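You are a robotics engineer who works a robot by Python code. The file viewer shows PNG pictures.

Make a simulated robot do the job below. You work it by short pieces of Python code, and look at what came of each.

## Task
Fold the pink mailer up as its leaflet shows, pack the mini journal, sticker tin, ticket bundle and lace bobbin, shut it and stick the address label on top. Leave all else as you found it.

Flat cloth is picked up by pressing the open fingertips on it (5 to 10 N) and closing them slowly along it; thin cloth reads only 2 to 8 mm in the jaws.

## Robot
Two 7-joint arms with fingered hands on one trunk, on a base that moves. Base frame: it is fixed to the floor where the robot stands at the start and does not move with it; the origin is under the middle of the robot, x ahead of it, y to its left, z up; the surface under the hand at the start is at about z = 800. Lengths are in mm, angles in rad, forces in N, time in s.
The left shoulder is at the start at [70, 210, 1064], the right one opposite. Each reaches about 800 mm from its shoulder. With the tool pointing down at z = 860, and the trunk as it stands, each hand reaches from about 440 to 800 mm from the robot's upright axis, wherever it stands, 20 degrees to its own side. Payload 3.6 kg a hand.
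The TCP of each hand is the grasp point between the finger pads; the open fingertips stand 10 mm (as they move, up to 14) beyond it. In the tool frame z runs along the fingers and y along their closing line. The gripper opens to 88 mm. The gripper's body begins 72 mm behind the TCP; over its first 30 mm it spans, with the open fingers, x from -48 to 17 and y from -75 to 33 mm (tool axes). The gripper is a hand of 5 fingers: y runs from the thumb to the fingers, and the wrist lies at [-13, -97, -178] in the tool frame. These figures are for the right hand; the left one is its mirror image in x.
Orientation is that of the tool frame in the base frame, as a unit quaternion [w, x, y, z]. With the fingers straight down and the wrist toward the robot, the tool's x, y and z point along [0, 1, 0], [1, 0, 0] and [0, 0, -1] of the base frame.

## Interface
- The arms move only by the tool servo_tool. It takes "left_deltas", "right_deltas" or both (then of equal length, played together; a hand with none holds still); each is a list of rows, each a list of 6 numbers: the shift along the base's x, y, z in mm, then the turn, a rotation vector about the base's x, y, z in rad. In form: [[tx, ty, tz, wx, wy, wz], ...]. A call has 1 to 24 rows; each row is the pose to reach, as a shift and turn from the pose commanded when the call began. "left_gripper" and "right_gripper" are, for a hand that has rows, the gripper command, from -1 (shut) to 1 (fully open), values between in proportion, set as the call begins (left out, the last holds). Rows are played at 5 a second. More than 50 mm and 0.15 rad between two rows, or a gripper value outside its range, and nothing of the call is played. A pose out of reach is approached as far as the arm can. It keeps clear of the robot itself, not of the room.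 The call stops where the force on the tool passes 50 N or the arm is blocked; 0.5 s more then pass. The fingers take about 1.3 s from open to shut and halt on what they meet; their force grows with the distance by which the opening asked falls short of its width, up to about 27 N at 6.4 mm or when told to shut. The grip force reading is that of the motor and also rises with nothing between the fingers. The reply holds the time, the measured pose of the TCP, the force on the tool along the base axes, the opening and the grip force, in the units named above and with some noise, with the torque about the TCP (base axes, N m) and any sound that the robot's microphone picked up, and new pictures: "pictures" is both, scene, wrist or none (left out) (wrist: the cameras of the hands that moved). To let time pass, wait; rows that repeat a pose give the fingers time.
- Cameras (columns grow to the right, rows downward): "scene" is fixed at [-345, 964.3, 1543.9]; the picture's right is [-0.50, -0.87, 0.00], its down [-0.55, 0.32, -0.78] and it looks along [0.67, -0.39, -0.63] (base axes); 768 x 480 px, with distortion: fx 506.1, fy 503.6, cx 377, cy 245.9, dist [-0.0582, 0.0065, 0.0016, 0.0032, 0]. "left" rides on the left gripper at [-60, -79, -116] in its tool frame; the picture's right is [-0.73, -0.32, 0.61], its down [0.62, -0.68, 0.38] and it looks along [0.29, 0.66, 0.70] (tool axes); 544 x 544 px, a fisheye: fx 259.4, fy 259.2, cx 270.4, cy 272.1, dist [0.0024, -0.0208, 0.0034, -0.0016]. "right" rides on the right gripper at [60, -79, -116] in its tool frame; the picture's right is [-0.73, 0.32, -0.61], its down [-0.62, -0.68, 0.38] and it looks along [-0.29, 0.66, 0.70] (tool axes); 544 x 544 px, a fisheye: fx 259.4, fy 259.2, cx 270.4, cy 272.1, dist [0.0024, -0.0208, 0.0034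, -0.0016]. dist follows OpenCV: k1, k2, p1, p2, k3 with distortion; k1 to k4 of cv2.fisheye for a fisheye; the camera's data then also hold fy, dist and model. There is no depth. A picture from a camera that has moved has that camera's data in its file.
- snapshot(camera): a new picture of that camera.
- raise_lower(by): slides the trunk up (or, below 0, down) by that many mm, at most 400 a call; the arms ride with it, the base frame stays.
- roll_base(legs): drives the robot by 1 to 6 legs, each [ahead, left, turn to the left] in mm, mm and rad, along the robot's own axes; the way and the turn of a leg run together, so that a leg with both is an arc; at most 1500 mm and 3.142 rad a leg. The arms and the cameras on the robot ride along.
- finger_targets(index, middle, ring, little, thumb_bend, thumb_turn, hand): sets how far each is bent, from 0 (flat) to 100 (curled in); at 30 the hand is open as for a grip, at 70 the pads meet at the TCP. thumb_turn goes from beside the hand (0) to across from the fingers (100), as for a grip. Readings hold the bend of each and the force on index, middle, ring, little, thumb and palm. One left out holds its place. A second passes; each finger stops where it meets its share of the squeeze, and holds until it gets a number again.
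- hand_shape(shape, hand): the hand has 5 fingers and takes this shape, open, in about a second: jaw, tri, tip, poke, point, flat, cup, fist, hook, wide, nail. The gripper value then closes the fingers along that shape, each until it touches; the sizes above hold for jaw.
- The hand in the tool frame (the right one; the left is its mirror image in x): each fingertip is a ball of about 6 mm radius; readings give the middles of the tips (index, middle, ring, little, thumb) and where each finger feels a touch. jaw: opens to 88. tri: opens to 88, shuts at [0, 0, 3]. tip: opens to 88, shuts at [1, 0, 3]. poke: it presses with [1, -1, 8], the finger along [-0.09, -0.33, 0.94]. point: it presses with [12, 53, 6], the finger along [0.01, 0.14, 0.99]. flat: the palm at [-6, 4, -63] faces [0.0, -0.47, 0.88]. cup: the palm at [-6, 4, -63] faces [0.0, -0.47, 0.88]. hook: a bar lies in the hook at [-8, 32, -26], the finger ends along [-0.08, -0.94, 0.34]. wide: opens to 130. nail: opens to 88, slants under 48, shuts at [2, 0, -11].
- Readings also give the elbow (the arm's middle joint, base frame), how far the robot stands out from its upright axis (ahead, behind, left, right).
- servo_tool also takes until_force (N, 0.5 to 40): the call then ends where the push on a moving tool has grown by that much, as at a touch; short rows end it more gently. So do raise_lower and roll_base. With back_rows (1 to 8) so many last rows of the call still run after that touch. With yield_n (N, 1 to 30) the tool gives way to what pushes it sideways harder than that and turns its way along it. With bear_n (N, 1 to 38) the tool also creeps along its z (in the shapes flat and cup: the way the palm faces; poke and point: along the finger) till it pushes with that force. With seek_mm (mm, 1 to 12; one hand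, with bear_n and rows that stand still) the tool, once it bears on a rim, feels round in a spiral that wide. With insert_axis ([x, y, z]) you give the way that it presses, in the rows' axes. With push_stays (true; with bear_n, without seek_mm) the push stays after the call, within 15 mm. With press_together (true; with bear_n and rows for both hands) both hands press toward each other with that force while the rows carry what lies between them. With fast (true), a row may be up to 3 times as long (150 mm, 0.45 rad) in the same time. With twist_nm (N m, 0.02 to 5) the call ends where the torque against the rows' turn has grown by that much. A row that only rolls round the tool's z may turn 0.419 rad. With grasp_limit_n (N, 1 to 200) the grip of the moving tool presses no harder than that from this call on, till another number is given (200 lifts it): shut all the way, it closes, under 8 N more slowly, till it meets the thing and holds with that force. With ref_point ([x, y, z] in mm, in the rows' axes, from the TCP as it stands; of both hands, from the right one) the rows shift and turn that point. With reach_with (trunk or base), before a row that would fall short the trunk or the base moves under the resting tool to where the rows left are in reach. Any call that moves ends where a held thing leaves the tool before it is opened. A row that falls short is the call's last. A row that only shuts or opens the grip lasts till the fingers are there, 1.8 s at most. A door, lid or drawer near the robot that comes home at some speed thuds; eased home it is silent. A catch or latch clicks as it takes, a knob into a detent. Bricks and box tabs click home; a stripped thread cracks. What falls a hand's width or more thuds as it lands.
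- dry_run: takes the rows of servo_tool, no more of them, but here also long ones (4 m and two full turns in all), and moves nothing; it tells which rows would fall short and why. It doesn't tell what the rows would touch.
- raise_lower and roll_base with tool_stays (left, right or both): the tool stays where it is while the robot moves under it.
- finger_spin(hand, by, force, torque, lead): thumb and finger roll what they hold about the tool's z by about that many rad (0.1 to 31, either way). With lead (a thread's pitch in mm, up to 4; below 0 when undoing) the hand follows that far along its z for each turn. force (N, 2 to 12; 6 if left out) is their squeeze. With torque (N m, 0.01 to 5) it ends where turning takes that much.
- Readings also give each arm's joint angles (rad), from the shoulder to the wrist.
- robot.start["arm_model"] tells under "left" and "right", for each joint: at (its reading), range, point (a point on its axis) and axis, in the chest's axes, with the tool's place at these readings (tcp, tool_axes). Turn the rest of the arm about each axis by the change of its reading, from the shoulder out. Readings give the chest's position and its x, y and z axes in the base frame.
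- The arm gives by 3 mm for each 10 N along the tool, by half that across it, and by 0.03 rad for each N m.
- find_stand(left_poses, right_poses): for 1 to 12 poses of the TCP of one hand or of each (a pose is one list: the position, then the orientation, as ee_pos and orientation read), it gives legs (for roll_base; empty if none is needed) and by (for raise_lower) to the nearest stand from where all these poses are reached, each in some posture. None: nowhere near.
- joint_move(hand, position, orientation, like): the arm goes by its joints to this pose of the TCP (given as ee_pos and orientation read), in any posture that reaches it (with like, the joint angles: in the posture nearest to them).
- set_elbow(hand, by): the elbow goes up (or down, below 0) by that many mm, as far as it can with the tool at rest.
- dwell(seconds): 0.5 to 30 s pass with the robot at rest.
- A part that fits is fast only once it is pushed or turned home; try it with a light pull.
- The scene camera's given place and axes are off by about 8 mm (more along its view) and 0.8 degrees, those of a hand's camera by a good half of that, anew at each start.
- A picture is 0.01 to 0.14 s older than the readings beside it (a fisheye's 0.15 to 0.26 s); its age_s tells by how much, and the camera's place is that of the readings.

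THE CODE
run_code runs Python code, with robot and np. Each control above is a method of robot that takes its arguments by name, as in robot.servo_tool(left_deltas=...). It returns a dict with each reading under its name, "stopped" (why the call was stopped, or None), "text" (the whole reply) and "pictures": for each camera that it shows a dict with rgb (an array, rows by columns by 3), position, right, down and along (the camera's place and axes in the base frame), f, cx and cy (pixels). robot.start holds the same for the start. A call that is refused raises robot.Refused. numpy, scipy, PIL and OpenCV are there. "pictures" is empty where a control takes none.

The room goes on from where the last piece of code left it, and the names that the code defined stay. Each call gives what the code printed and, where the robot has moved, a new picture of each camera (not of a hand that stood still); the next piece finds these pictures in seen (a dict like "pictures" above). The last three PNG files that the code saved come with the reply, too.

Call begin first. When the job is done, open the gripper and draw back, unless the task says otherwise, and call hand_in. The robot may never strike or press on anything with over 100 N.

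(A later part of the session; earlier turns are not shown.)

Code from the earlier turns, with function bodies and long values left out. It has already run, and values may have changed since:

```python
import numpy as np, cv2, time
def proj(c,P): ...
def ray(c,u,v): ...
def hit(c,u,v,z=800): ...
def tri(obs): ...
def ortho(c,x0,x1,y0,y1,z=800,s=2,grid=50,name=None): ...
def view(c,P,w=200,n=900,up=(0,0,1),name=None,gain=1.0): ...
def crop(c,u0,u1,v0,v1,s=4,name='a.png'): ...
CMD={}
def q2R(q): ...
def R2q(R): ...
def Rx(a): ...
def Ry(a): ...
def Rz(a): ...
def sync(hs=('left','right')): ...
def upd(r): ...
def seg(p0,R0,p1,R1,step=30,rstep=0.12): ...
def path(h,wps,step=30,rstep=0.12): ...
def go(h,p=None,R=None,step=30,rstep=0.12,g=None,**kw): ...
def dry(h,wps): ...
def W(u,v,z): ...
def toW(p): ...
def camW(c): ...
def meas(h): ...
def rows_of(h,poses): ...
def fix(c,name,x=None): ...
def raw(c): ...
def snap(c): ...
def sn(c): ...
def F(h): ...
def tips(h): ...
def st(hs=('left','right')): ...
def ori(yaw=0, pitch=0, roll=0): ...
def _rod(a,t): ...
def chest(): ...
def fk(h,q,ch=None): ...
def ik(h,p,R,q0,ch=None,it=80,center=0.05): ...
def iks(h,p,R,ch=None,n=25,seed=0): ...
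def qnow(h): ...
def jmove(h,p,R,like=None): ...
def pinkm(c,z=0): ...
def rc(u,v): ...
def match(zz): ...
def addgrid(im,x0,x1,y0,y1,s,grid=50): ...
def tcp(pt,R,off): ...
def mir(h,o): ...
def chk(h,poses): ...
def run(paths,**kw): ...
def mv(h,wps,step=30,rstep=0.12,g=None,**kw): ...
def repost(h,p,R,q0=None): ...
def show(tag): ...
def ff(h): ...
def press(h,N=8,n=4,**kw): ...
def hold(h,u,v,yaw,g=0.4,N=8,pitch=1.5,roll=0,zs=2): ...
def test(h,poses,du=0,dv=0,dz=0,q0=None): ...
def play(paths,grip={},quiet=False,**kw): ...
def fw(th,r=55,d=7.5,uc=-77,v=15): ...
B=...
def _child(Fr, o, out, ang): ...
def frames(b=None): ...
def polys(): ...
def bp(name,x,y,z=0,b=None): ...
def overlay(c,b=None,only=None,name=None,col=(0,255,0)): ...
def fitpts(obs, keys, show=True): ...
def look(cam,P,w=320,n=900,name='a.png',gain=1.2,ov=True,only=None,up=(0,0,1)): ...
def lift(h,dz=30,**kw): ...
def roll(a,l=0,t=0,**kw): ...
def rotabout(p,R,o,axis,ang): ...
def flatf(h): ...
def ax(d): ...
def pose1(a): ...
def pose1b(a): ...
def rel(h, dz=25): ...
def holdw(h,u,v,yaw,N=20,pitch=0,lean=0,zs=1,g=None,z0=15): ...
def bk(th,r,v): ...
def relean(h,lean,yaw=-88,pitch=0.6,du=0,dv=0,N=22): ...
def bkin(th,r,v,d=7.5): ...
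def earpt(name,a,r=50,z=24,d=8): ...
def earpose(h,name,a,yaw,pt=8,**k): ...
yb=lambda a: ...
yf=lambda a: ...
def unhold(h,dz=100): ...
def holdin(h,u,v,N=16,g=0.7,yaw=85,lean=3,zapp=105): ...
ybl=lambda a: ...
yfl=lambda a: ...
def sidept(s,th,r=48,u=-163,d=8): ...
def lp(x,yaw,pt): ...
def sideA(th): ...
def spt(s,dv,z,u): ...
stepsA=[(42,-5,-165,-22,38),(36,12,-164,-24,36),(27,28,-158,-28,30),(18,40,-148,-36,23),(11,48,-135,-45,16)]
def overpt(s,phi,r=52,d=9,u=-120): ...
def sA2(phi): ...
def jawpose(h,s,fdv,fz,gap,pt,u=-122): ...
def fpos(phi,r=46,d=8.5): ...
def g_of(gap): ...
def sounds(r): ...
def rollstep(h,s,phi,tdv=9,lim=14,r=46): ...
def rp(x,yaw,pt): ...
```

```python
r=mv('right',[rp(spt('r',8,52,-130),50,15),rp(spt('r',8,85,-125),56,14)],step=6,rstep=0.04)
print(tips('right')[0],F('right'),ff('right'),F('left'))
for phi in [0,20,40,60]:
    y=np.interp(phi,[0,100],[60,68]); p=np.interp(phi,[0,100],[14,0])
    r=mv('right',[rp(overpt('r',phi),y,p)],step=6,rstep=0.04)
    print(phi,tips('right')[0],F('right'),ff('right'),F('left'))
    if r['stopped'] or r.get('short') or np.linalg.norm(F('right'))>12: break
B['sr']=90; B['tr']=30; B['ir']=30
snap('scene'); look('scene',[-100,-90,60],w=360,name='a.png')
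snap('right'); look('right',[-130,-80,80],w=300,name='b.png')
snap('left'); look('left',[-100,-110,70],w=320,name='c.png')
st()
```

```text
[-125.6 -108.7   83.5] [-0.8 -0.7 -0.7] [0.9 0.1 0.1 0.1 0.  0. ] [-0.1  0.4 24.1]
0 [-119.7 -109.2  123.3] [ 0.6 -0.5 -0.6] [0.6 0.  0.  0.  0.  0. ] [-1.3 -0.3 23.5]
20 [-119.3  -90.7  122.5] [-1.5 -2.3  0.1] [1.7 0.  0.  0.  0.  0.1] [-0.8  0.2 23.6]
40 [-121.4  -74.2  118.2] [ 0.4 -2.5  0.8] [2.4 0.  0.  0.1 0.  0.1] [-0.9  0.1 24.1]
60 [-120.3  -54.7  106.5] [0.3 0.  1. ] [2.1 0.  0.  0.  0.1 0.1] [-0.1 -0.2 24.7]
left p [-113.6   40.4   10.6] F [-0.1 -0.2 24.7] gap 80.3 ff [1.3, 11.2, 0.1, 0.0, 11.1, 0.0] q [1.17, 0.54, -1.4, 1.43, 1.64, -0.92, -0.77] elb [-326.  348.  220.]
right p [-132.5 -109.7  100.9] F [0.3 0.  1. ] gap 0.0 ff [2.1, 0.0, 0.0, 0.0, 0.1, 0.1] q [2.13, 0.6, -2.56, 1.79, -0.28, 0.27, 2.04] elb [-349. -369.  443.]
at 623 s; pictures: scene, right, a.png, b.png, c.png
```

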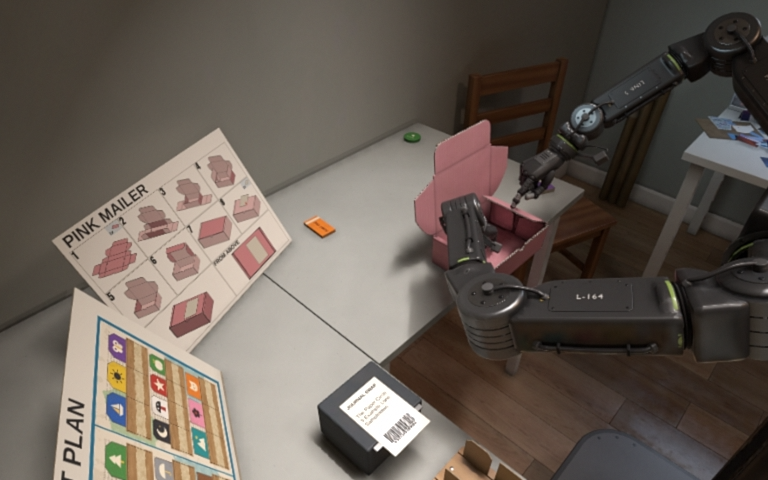

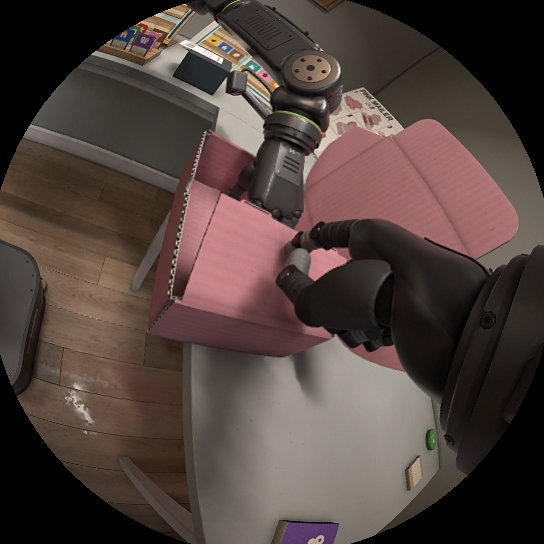

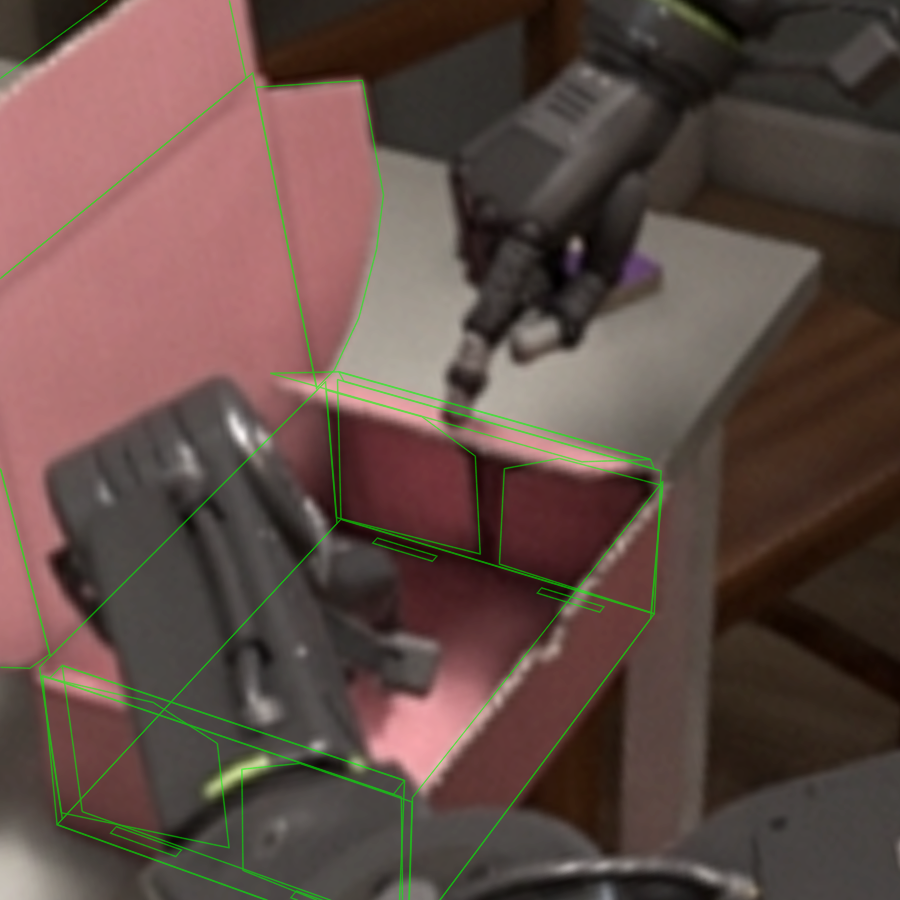

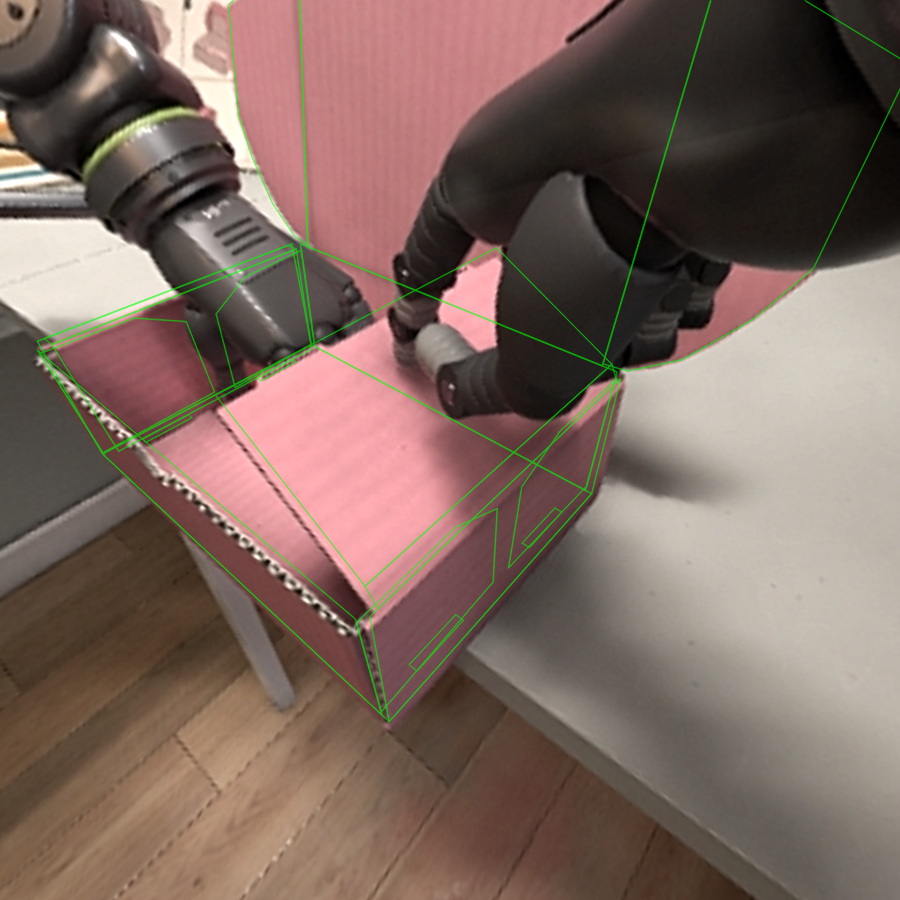

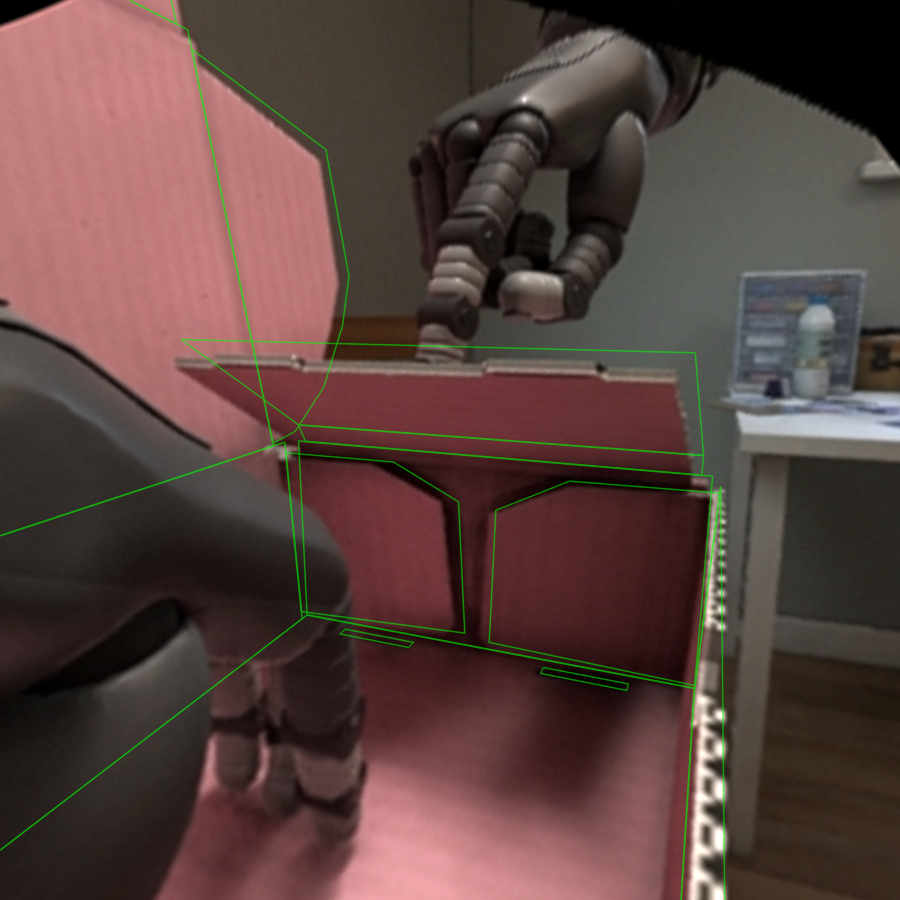

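```python
for phi in [80,100]:
    y=np.interp(phi,[0,100],[60,68]); p=np.interp(phi,[0,100],[14,0])
    r=mv('right',[rp(overpt('r',phi),y,p)],step=6,rstep=0.04)
    print(phi,tips('right')[0],F('right'),ff('right'),F('left'))
    if r['stopped'] or r.get('short') or np.linalg.norm(F('right'))>12: break
snap('right'); look('right',[-130,-80,80],w=300,name='b.png')
st()
mv('right',[rp(overpt('r',phi),np.interp(phi,[0,100],[60,68]),np.interp(phi,[0,100],[14,0])) for phi in [80,60,45]],step=10)
mv('right',[rp(spt('r',-20,165,-125),62,8),rp(spt('r',40,185,-135),62,8)],step=15)
snap('scene'); look('scene',[-100,-90,60],w=360,name='a.png')
snap('left'); look('left',[-100,-110,70],w=320,name='c.png')
st()
```

```text
80 [-119.4  -47.8   91. ] [ 1.  -0.5  1.5] [1.9 0.  0.1 0.  0.  0. ] [-1.3 -0.8 23.7]
100 [-120.5  -44.1   71.1] [ 1.3 -0.2  2. ] [1.8 0.1 0.  0.  0.1 0. ] [-0.  -0.4 23.7]
left p [-113.6   40.6   10.6] F [-0.  -0.4 23.7] gap 80.4 ff [1.3, 11.0, 0.1, 0.0, 11.8, 0.0] q [1.17, 0.54, -1.4, 1.43, 1.64, -0.92, -0.77] elb [-327.  346.  222.]
right p [-129.7  -96.    72.3] F [ 1.3 -0.2  2. ] gap 0.0 ff [1.8, 0.1, 0.0, 0.0, 0.1, 0.0] q [2.06, 0.49, -2.56, 1.71, -0.34, 0.31, 2.1] elb [-325. -340.  435.]
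left p [-113.6   40.5   10.6] F [-1.  -0.3 23.1] gap 80.2 ff [1.3, 10.9, 0.1, 0.1, 12.0, 0.0] q [1.17, 0.54, -1.4, 1.43, 1.65, -0.92, -0.77] elb [-329.  346.  221.]
right p [-149.4 -192.5  177.7] F [-0.2 -0.3 -0.1] gap 80.6 ff [0.0, 0.1, 0.0, 0.0, 0.1, 0.0] q [2.29, 0.98, -2.46, 1.88, -0.73, 0.56, 2.37] elb [-432. -453.  429.]
at 629 s; pictures: scene, right, b.png, a.png, c.png
```

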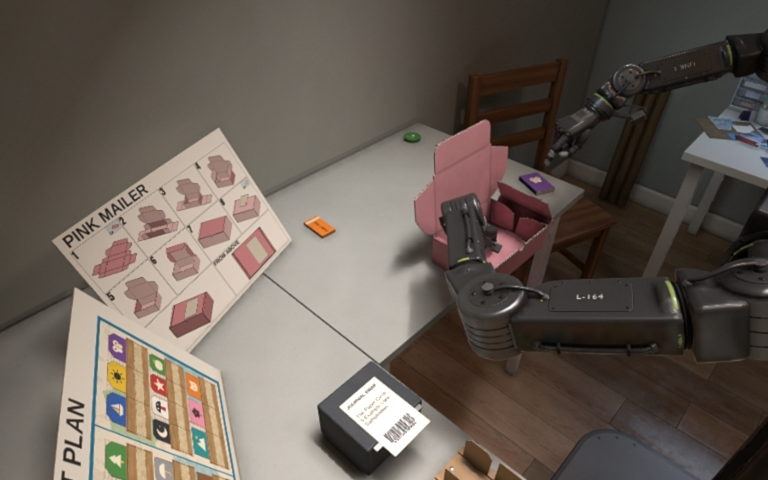

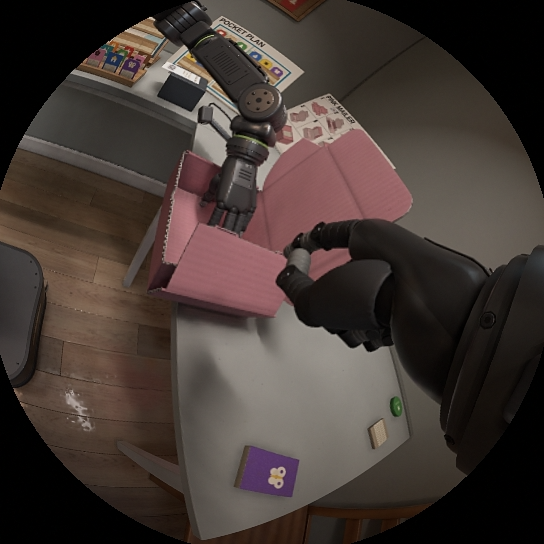

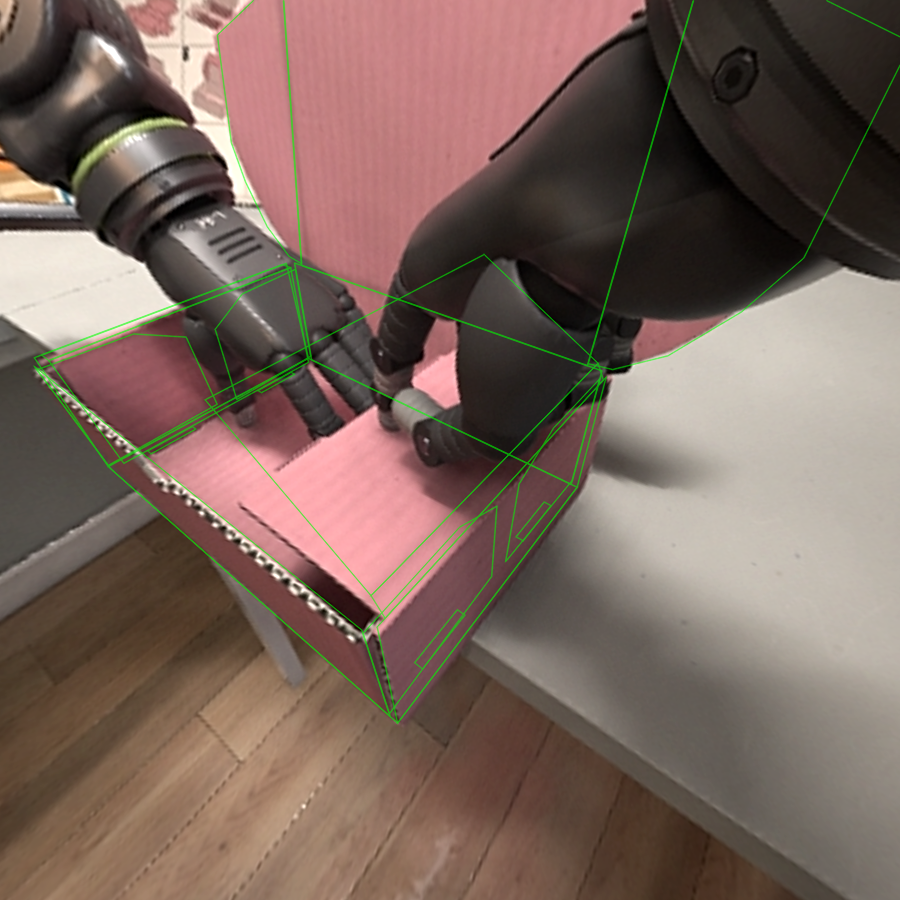

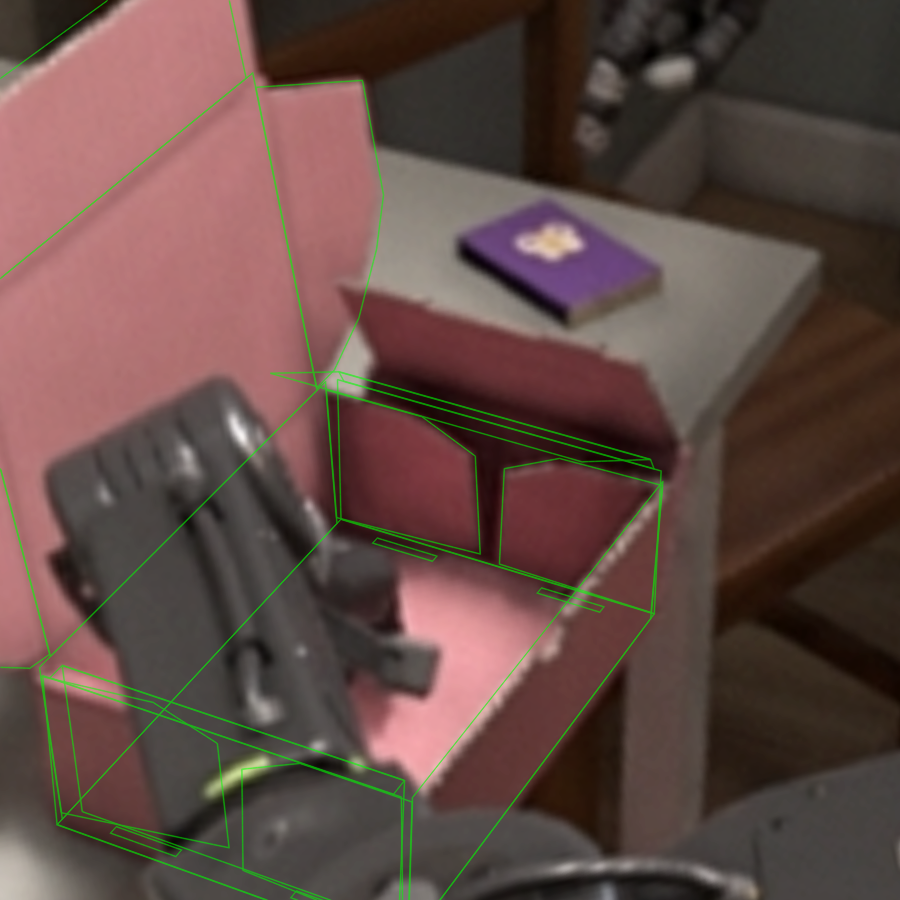

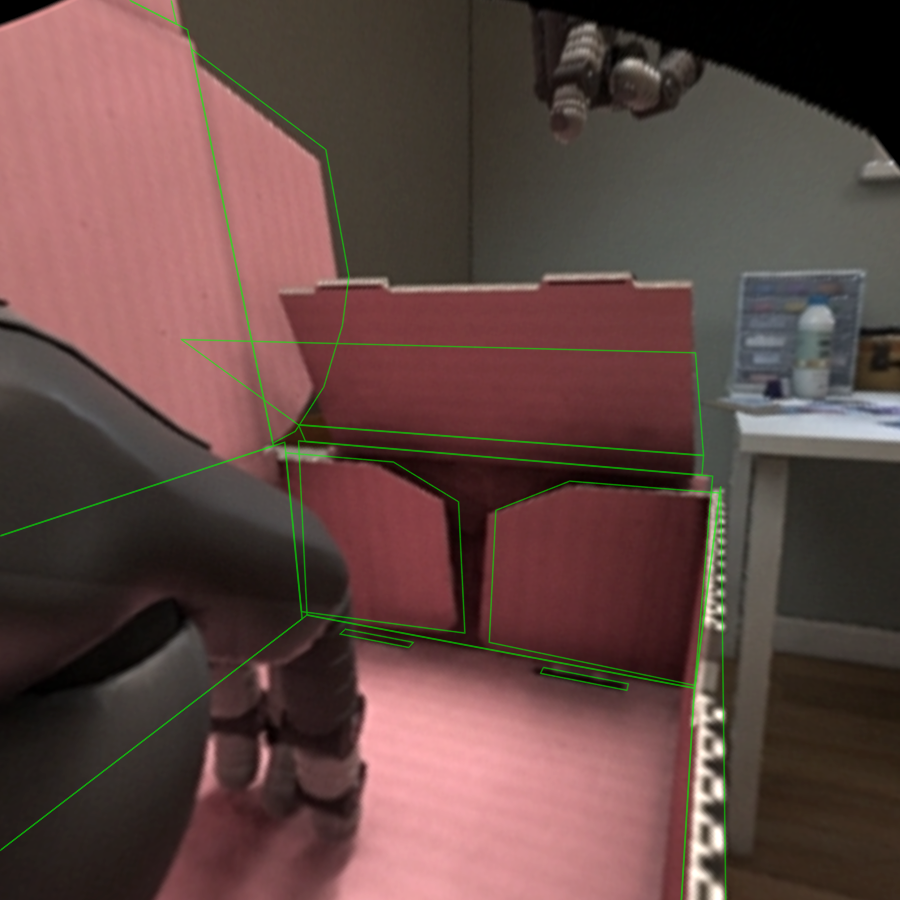

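```python
mv('right',[([-180,-270,200],ori(62,8))],step=25)
repost('right',np.array([-170,-280,190.]),ori(75,8))
for i in range(2): upd(robot.hand_shape(shape='jaw',hand='right'))
p,R=CMD['right']; play({'right':[(p,R)]*3},grip={'right':0.35})
st(); print(tips('right'))
test('right',[jawpose('right','r',60,112,58,8),jawpose('right','r',*fpos(60),58,8),jawpose('right','r',*fpos(110),58,8),jawpose('right','r',*fpos(167),10,1)])
```

```text
repost [1.55, 1.26, -1.46, 1.68, 2.2, -1.18, -0.98] 0.0 0.23 [-465.1 -493.4  325.6]
left p [-112.7   38.9   10.6] F [-1.   0.8 23.3] gap 82.8 ff [1.5, 10.8, 0.0, 0.1, 10.9, 0.0] q [1.18, 0.54, -1.4, 1.44, 1.65, -0.93, -0.76] elb [-325.  348.  218.]
right p [-170.7 -279.7  190. ] F [-0.4 -0.1  1.5] gap 58.0 ff [0.0, 0.0, 0.0, 0.0, 0.1, 0.0] q [1.55, 1.27, -1.44, 1.7, 2.21, -1.19, -0.97] elb [-463. -490.  322.]
[[-165.9 -244.2  192.2]
 [-153.6 -247.3  192.7]
 [-138.3 -251.3  194.4]
 [-126.5 -254.6  205.7]
 [-180.  -313.6  183.5]]
right 0 0 0 
   [1.43 0.93 -1.50 1.46 2.21 -1.15 -1.19] e0 m0.27 elb[-381, -439, 290]
   [1.38 0.75 -1.45 1.52 2.05 -1.03 -0.96] e0 m0.39 elb[-345, -397, 274]
   [1.27 0.70 -1.42 1.48 1.98 -0.99 -0.98] e0 m0.42 elb[-342, -385, 248]
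   [1.30 0.66 -1.52 1.46 1.89 -0.98 -0.93] e0 m0.43 elb[-333, -374, 250]
at 638 s; pictures: scene, right
```

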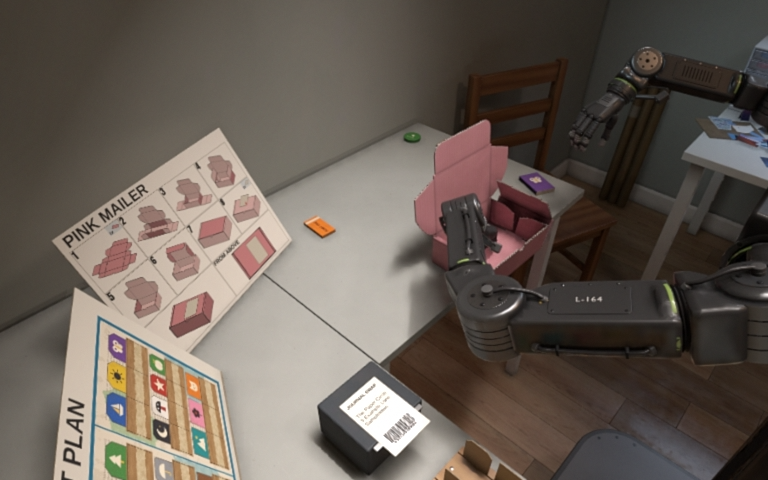

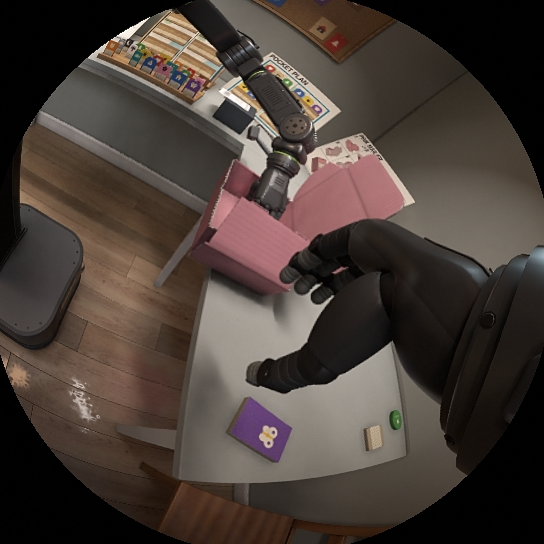

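```python
mv('right',[jawpose('right','r',70,150,58,8),jawpose('right','r',60,112,58,8)],step=20)
snap('right'); look('right',[-130,-100,60],w=300,name='a.png')
mv('right',[jawpose('right','r',25,118,58,8)],step=8)
print(F('right'),ff('right'))
for phi in [10,35,60,85,100,110]:
    r=mv('right',[jawpose('right','r',*fpos(phi),58,8)],step=6)
    print(phi,tips('right')[[1,4]].ravel(),F('right'),ff('right'),F('left'))
    if r['stopped'] or r.get('short') or np.linalg.norm(F('right'))>14: break
B['tr']=55; B['ir']=55
snap('right'); look('right',[-130,-80,60],w=260,name='b.png')
snap('left'); look('left',[-100,-90,50],w=260,name='c.png')
st()
```

```text
[ 0.  -0.9 -0.4] [0.  0.  0.1 0.  0.  0. ]
10 [-115.1 -100.2  123.5 -124.9 -171.   115.1] [ 0.1 -0.   0.9] [0.  0.1 0.  0.  0.  0.1] [-1.2 -0.4 22.4]
35 [-114.6  -78.7  117.4 -124.5 -149.5  109. ] [0.  0.1 0.5] [0.4 0.  0.  0.  0.1 0. ] [-1.  -0.6 22.6]
60 [-113.7  -61.7  104.2 -123.6 -132.5   95.8] [-0.6 -0.   0.9] [0.8 0.  0.  0.  0.  0. ] [-1.1 -0.8 22.8]
85 [-111.6  -50.    84.7 -124.1 -120.6   76.9] [ 0.  -1.5  1.4] [0.  1.5 0.1 0.  0.1 0. ] [-1.6 -0.7 22.8]
100 [-112.4  -47.9   71.6 -123.  -117.5   63.9] [ 0.1 -0.4  2.1] [0.  1.8 0.  0.  0.1 0.1] [-0.  -0.8 22.2]
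110 [-111.7  -45.2   62.9 -124.1 -117.    54.4] [-0.3  0.5  1.1] [0.3 1.6 0.1 0.1 0.1 0. ] [-0.5  0.1 23.4]
left p [-112.6   39.4   10.5] F [-0.5  0.1 23.4] gap 83.1 ff [1.3, 10.7, 0.0, 0.1, 12.3, 0.0] q [1.18, 0.54, -1.39, 1.44, 1.65, -0.93, -0.76] elb [-325.  347.  214.]
right p [-123.1  -81.9   60.6] F [-0.3  0.5  1.1] gap 58.9 ff [0.3, 1.6, 0.1, 0.1, 0.1, 0.0] q [1.38, 0.71, -1.56, 1.49, 2.09, -0.93, -1.02] elb [-334. -387.  266.]
at 648 s; pictures: scene, right, a.png, b.png, c.png
```

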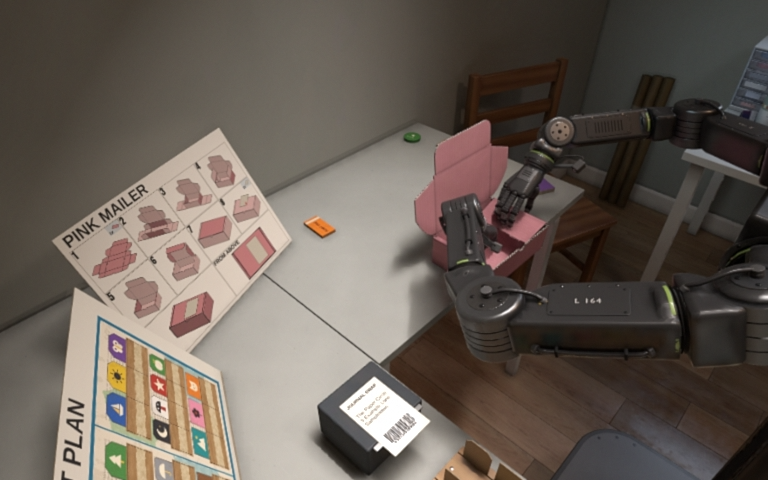

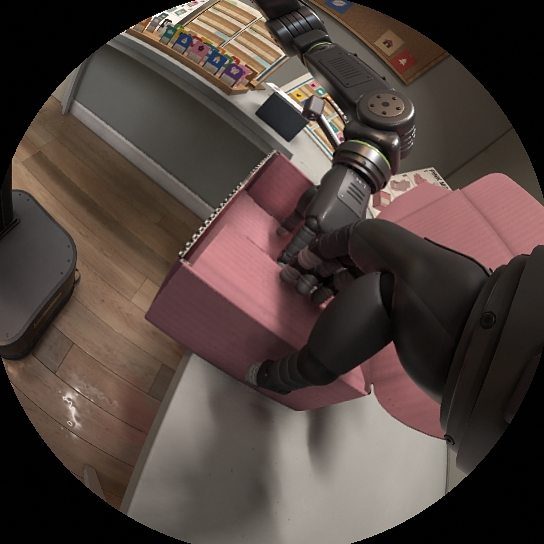

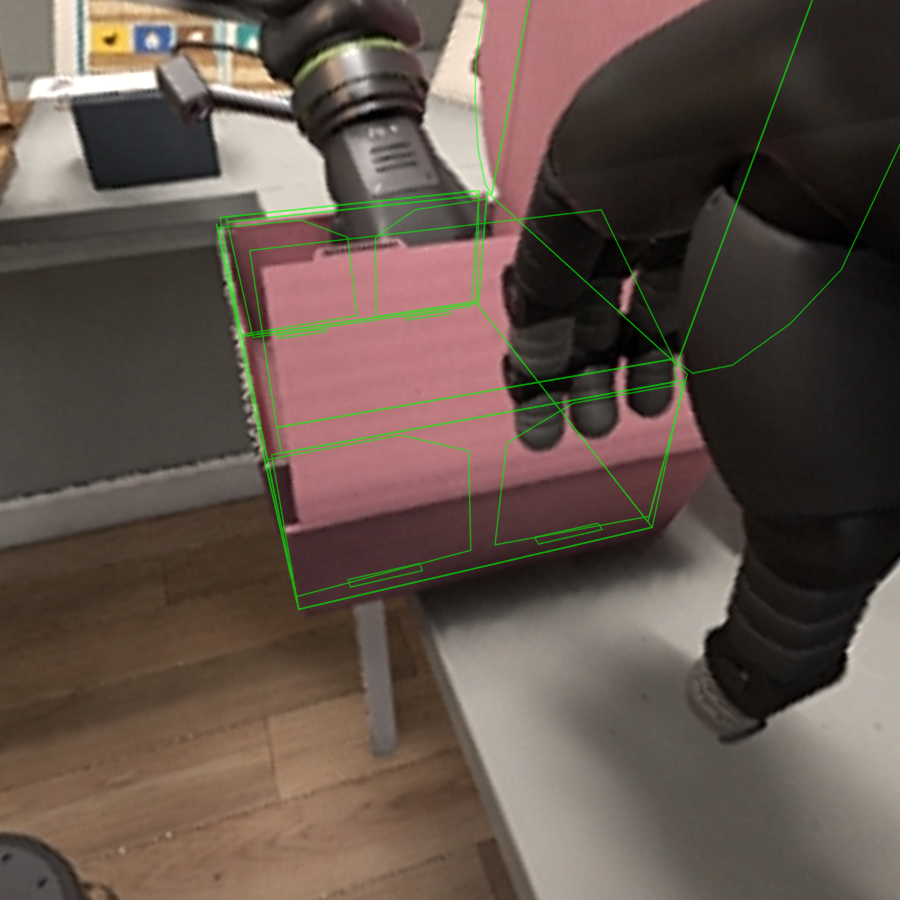

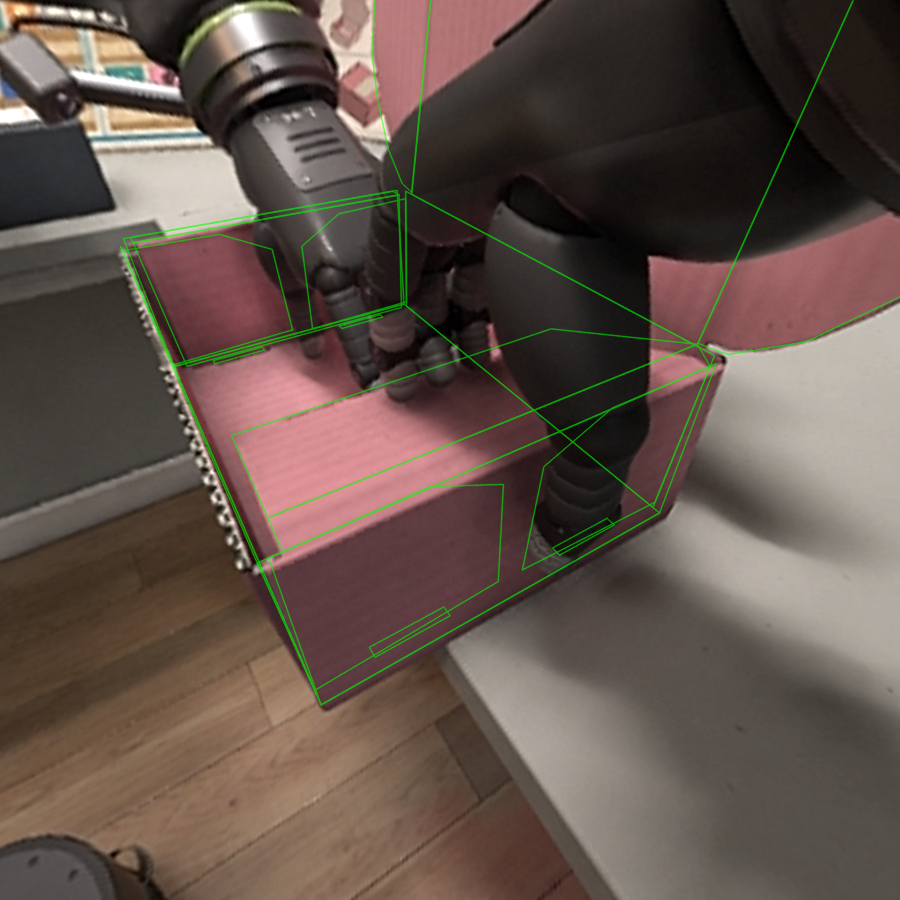

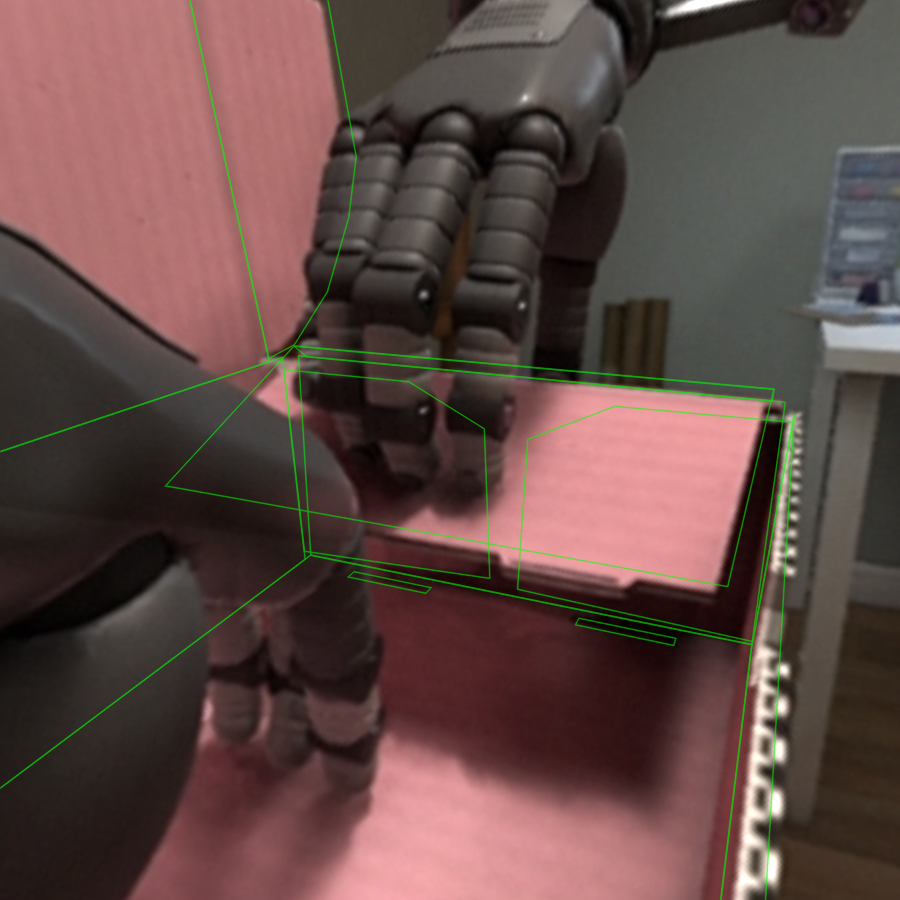

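```python
B['v']=7.5; B['u']=-113.4
for phi in [114,124,134,143,151]:
    r=rollstep('right','r',phi,tdv=9)
    if r['stopped'] or r.get('short') or np.linalg.norm(F('right'))>14: break
B['tr']=75; B['ir']=76
snap('right'); look('right',[-130,-80,60],w=260,name='b.png')
snap('left'); look('left',[-100,-90,35],w=220,name='c.png',gain=1.6)
st()
```

```text
114 gap 48.5 50.2 [-111.4  -45.9   60.6 -120.9 -109.8   55.5] [0.1 2.  0.  0.  0.  0. ] [0.6 0.4 2.5] []
124 gap 45.9 46.9 [-114.1  -50.3   53.5 -124.5 -109.5   49. ] [0.1 2.  0.  0.1 0.  0. ] [-0.1  0.   2.1] []
134 gap 42.0 39.2 [-112.3  -55.1   45.8 -123.1 -106.1   42.9] [0.6 0.9 0.7 0.  1.  0.1] [0.5 0.3 2.3] []
143 gap 37.5 38.8 [-113.5  -58.3   40.2 -124.4 -108.2   38.6] [0.9 0.7 1.1 0.  0.  0. ] [0.5 1.8 2. ] []
151 gap 32.7 30.3 [-112.3  -64.4   35.  -122.9 -105.5   35.7] [1.6 0.4 0.4 0.1 3.1 0. ] [1.  0.1 3.6] []
left p [-112.8   39.3   10.5] F [ 0.7 -0.2 24.5] gap 83.2 ff [1.4, 10.7, 0.1, 0.0, 12.0, 0.0] q [1.18, 0.55, -1.39, 1.44, 1.64, -0.93, -0.76] elb [-325.  347.  214.]
right p [-122.1  -86.1   38.1] F [1.  0.1 3.6] gap 30.3 ff [1.6, 0.4, 0.4, 0.1, 3.1, 0.0] q [1.4, 0.67, -1.62, 1.46, 1.99, -0.95, -0.95] elb [-332. -374.  269.]
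at 655 s; pictures: scene, right, b.png, c.png
```

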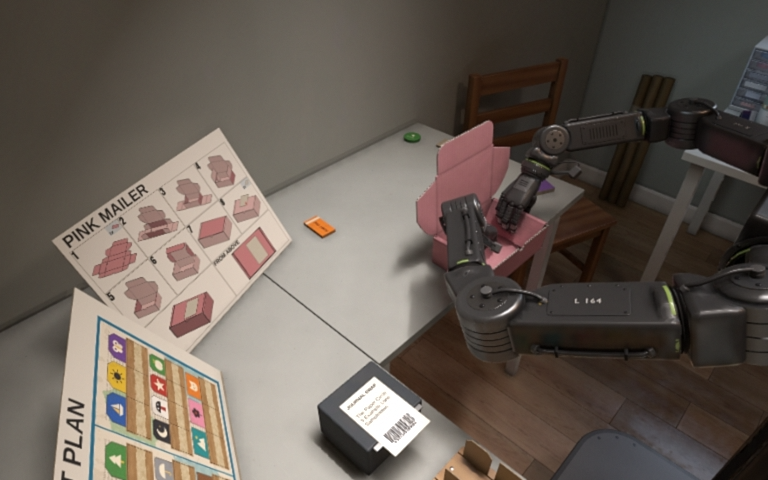

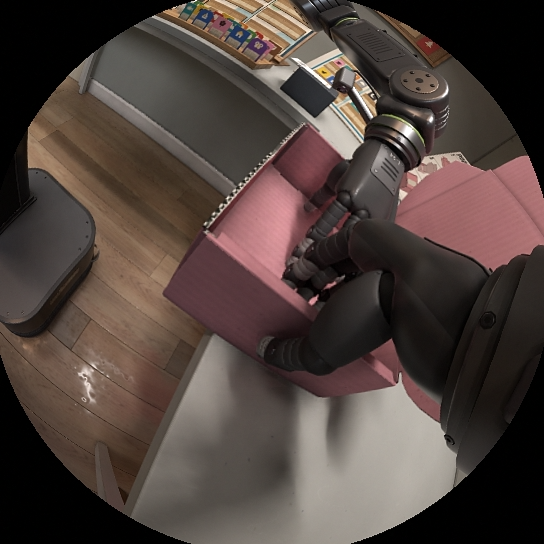

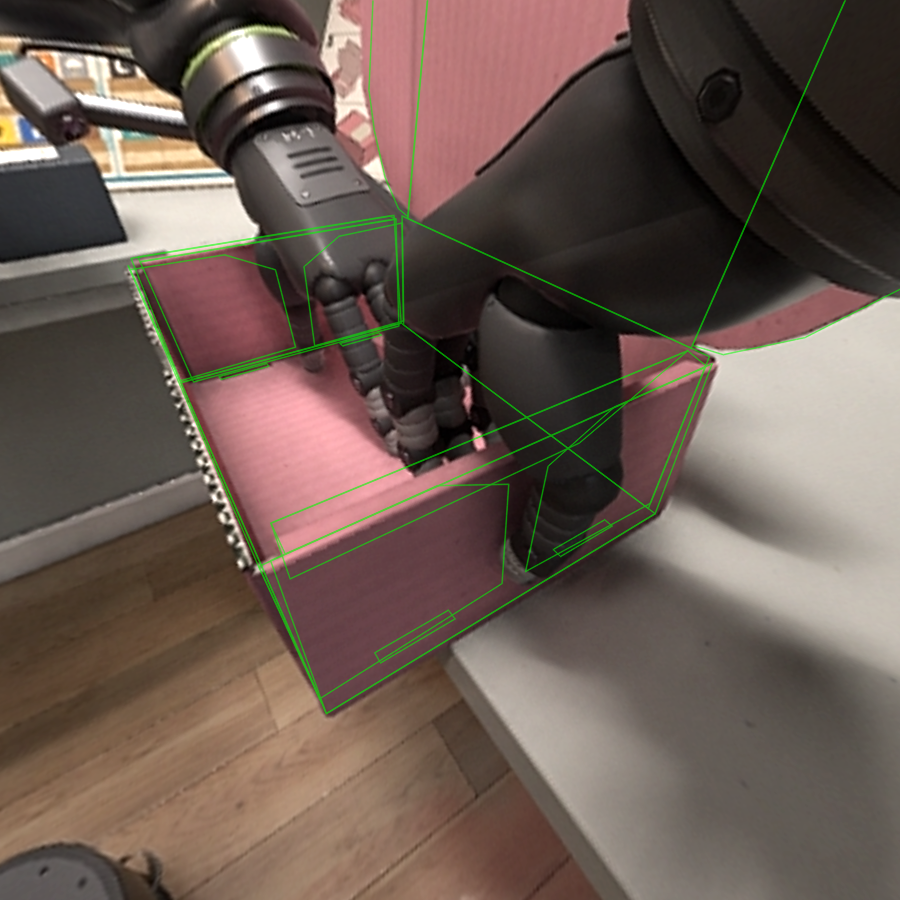

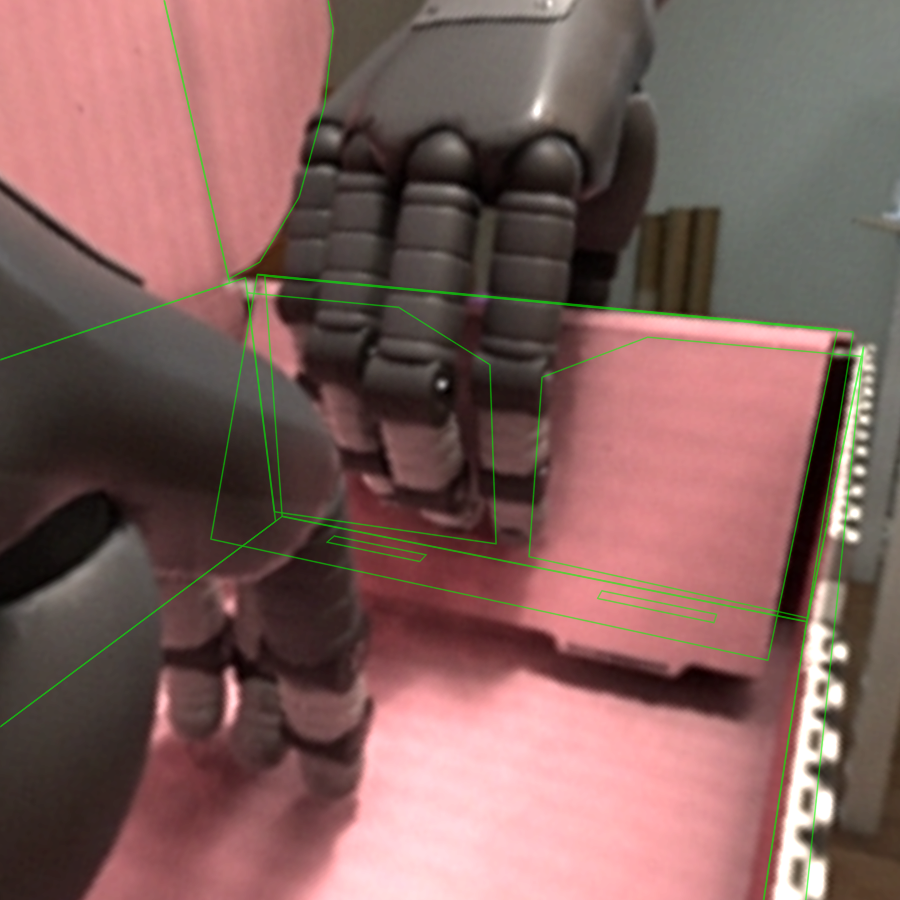

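```python
def sq(h,s,gap,fz,tdv=7.5,lim=20,g=None):
    fdv=tdv-gap-14
    pose=jawpose(h,s,fdv,fz,gap,1)
    rr=play({h:path(h,[pose],step=3,rstep=0.03)+[pose]*2},grip={h:g_of(gap) if g is None else g},grasp_limit_n=lim)
    print('gap',round(gap,1),rr[h+'_finger_gap'],tips(h)[[1,4]].ravel(),ff(h),F(h),F('left' if h=='right' else 'right'),sounds(rr))
    return rr
fz=34.5
for gap in [25,20,15]:
    r=sq('right','r',gap,fz)
    if F('right')[2]>0: fz+=1.5
    if r['stopped'] or r.get('short') or np.linalg.norm(F('right'))>14: break
B['tr']=84; B['ir']=84
snap('right'); look('right',[-130,-80,60],w=260,name='b.png')
snap('left'); look('left',[-100,-90,35],w=220,name='c.png',gain=1.6)
st()
```

```text
gap 25 24.7 [-113.6  -70.6   33.9 -123.8 -106.1   34.7] [1.3 0.5 0.  0.  3.4 0. ] [ 0.  -2.5  1.6] [-0.1  0.1 24.5] []
gap 20 19.7 [-112.3  -74.3   35.  -123.3 -105.8   35.2] [1.3 0.7 0.4 0.1 3.3 0. ] [-0.6 -1.3  0.3] [-0.4 -0.2 23.1] []
gap 15 17.8 [-113.6  -78.3   36.4 -122.2 -107.6   36.4] [5.3 3.3 1.7 0.1 9.1 0. ] [-0.7  1.6 -2.5] [ 0.2 -0.3 23.7] []
left p [-112.7   39.3   10.4] F [ 0.2 -0.3 23.7] gap 83.0 ff [1.5, 10.9, 0.0, 0.1, 12.3, 0.1] q [1.18, 0.55, -1.4, 1.45, 1.64, -0.93, -0.75] elb [-325.  347.  214.]
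right p [-122.5  -94.4   39.4] F [-0.7  1.6 -2.5] gap 17.8 ff [5.3, 3.3, 1.7, 0.1, 9.1, 0.0] q [1.39, 0.68, -1.62, 1.47, 2.0, -0.96, -0.97] elb [-332. -379.  269.]
at 658 s; pictures: scene, right, b.png, c.png
```

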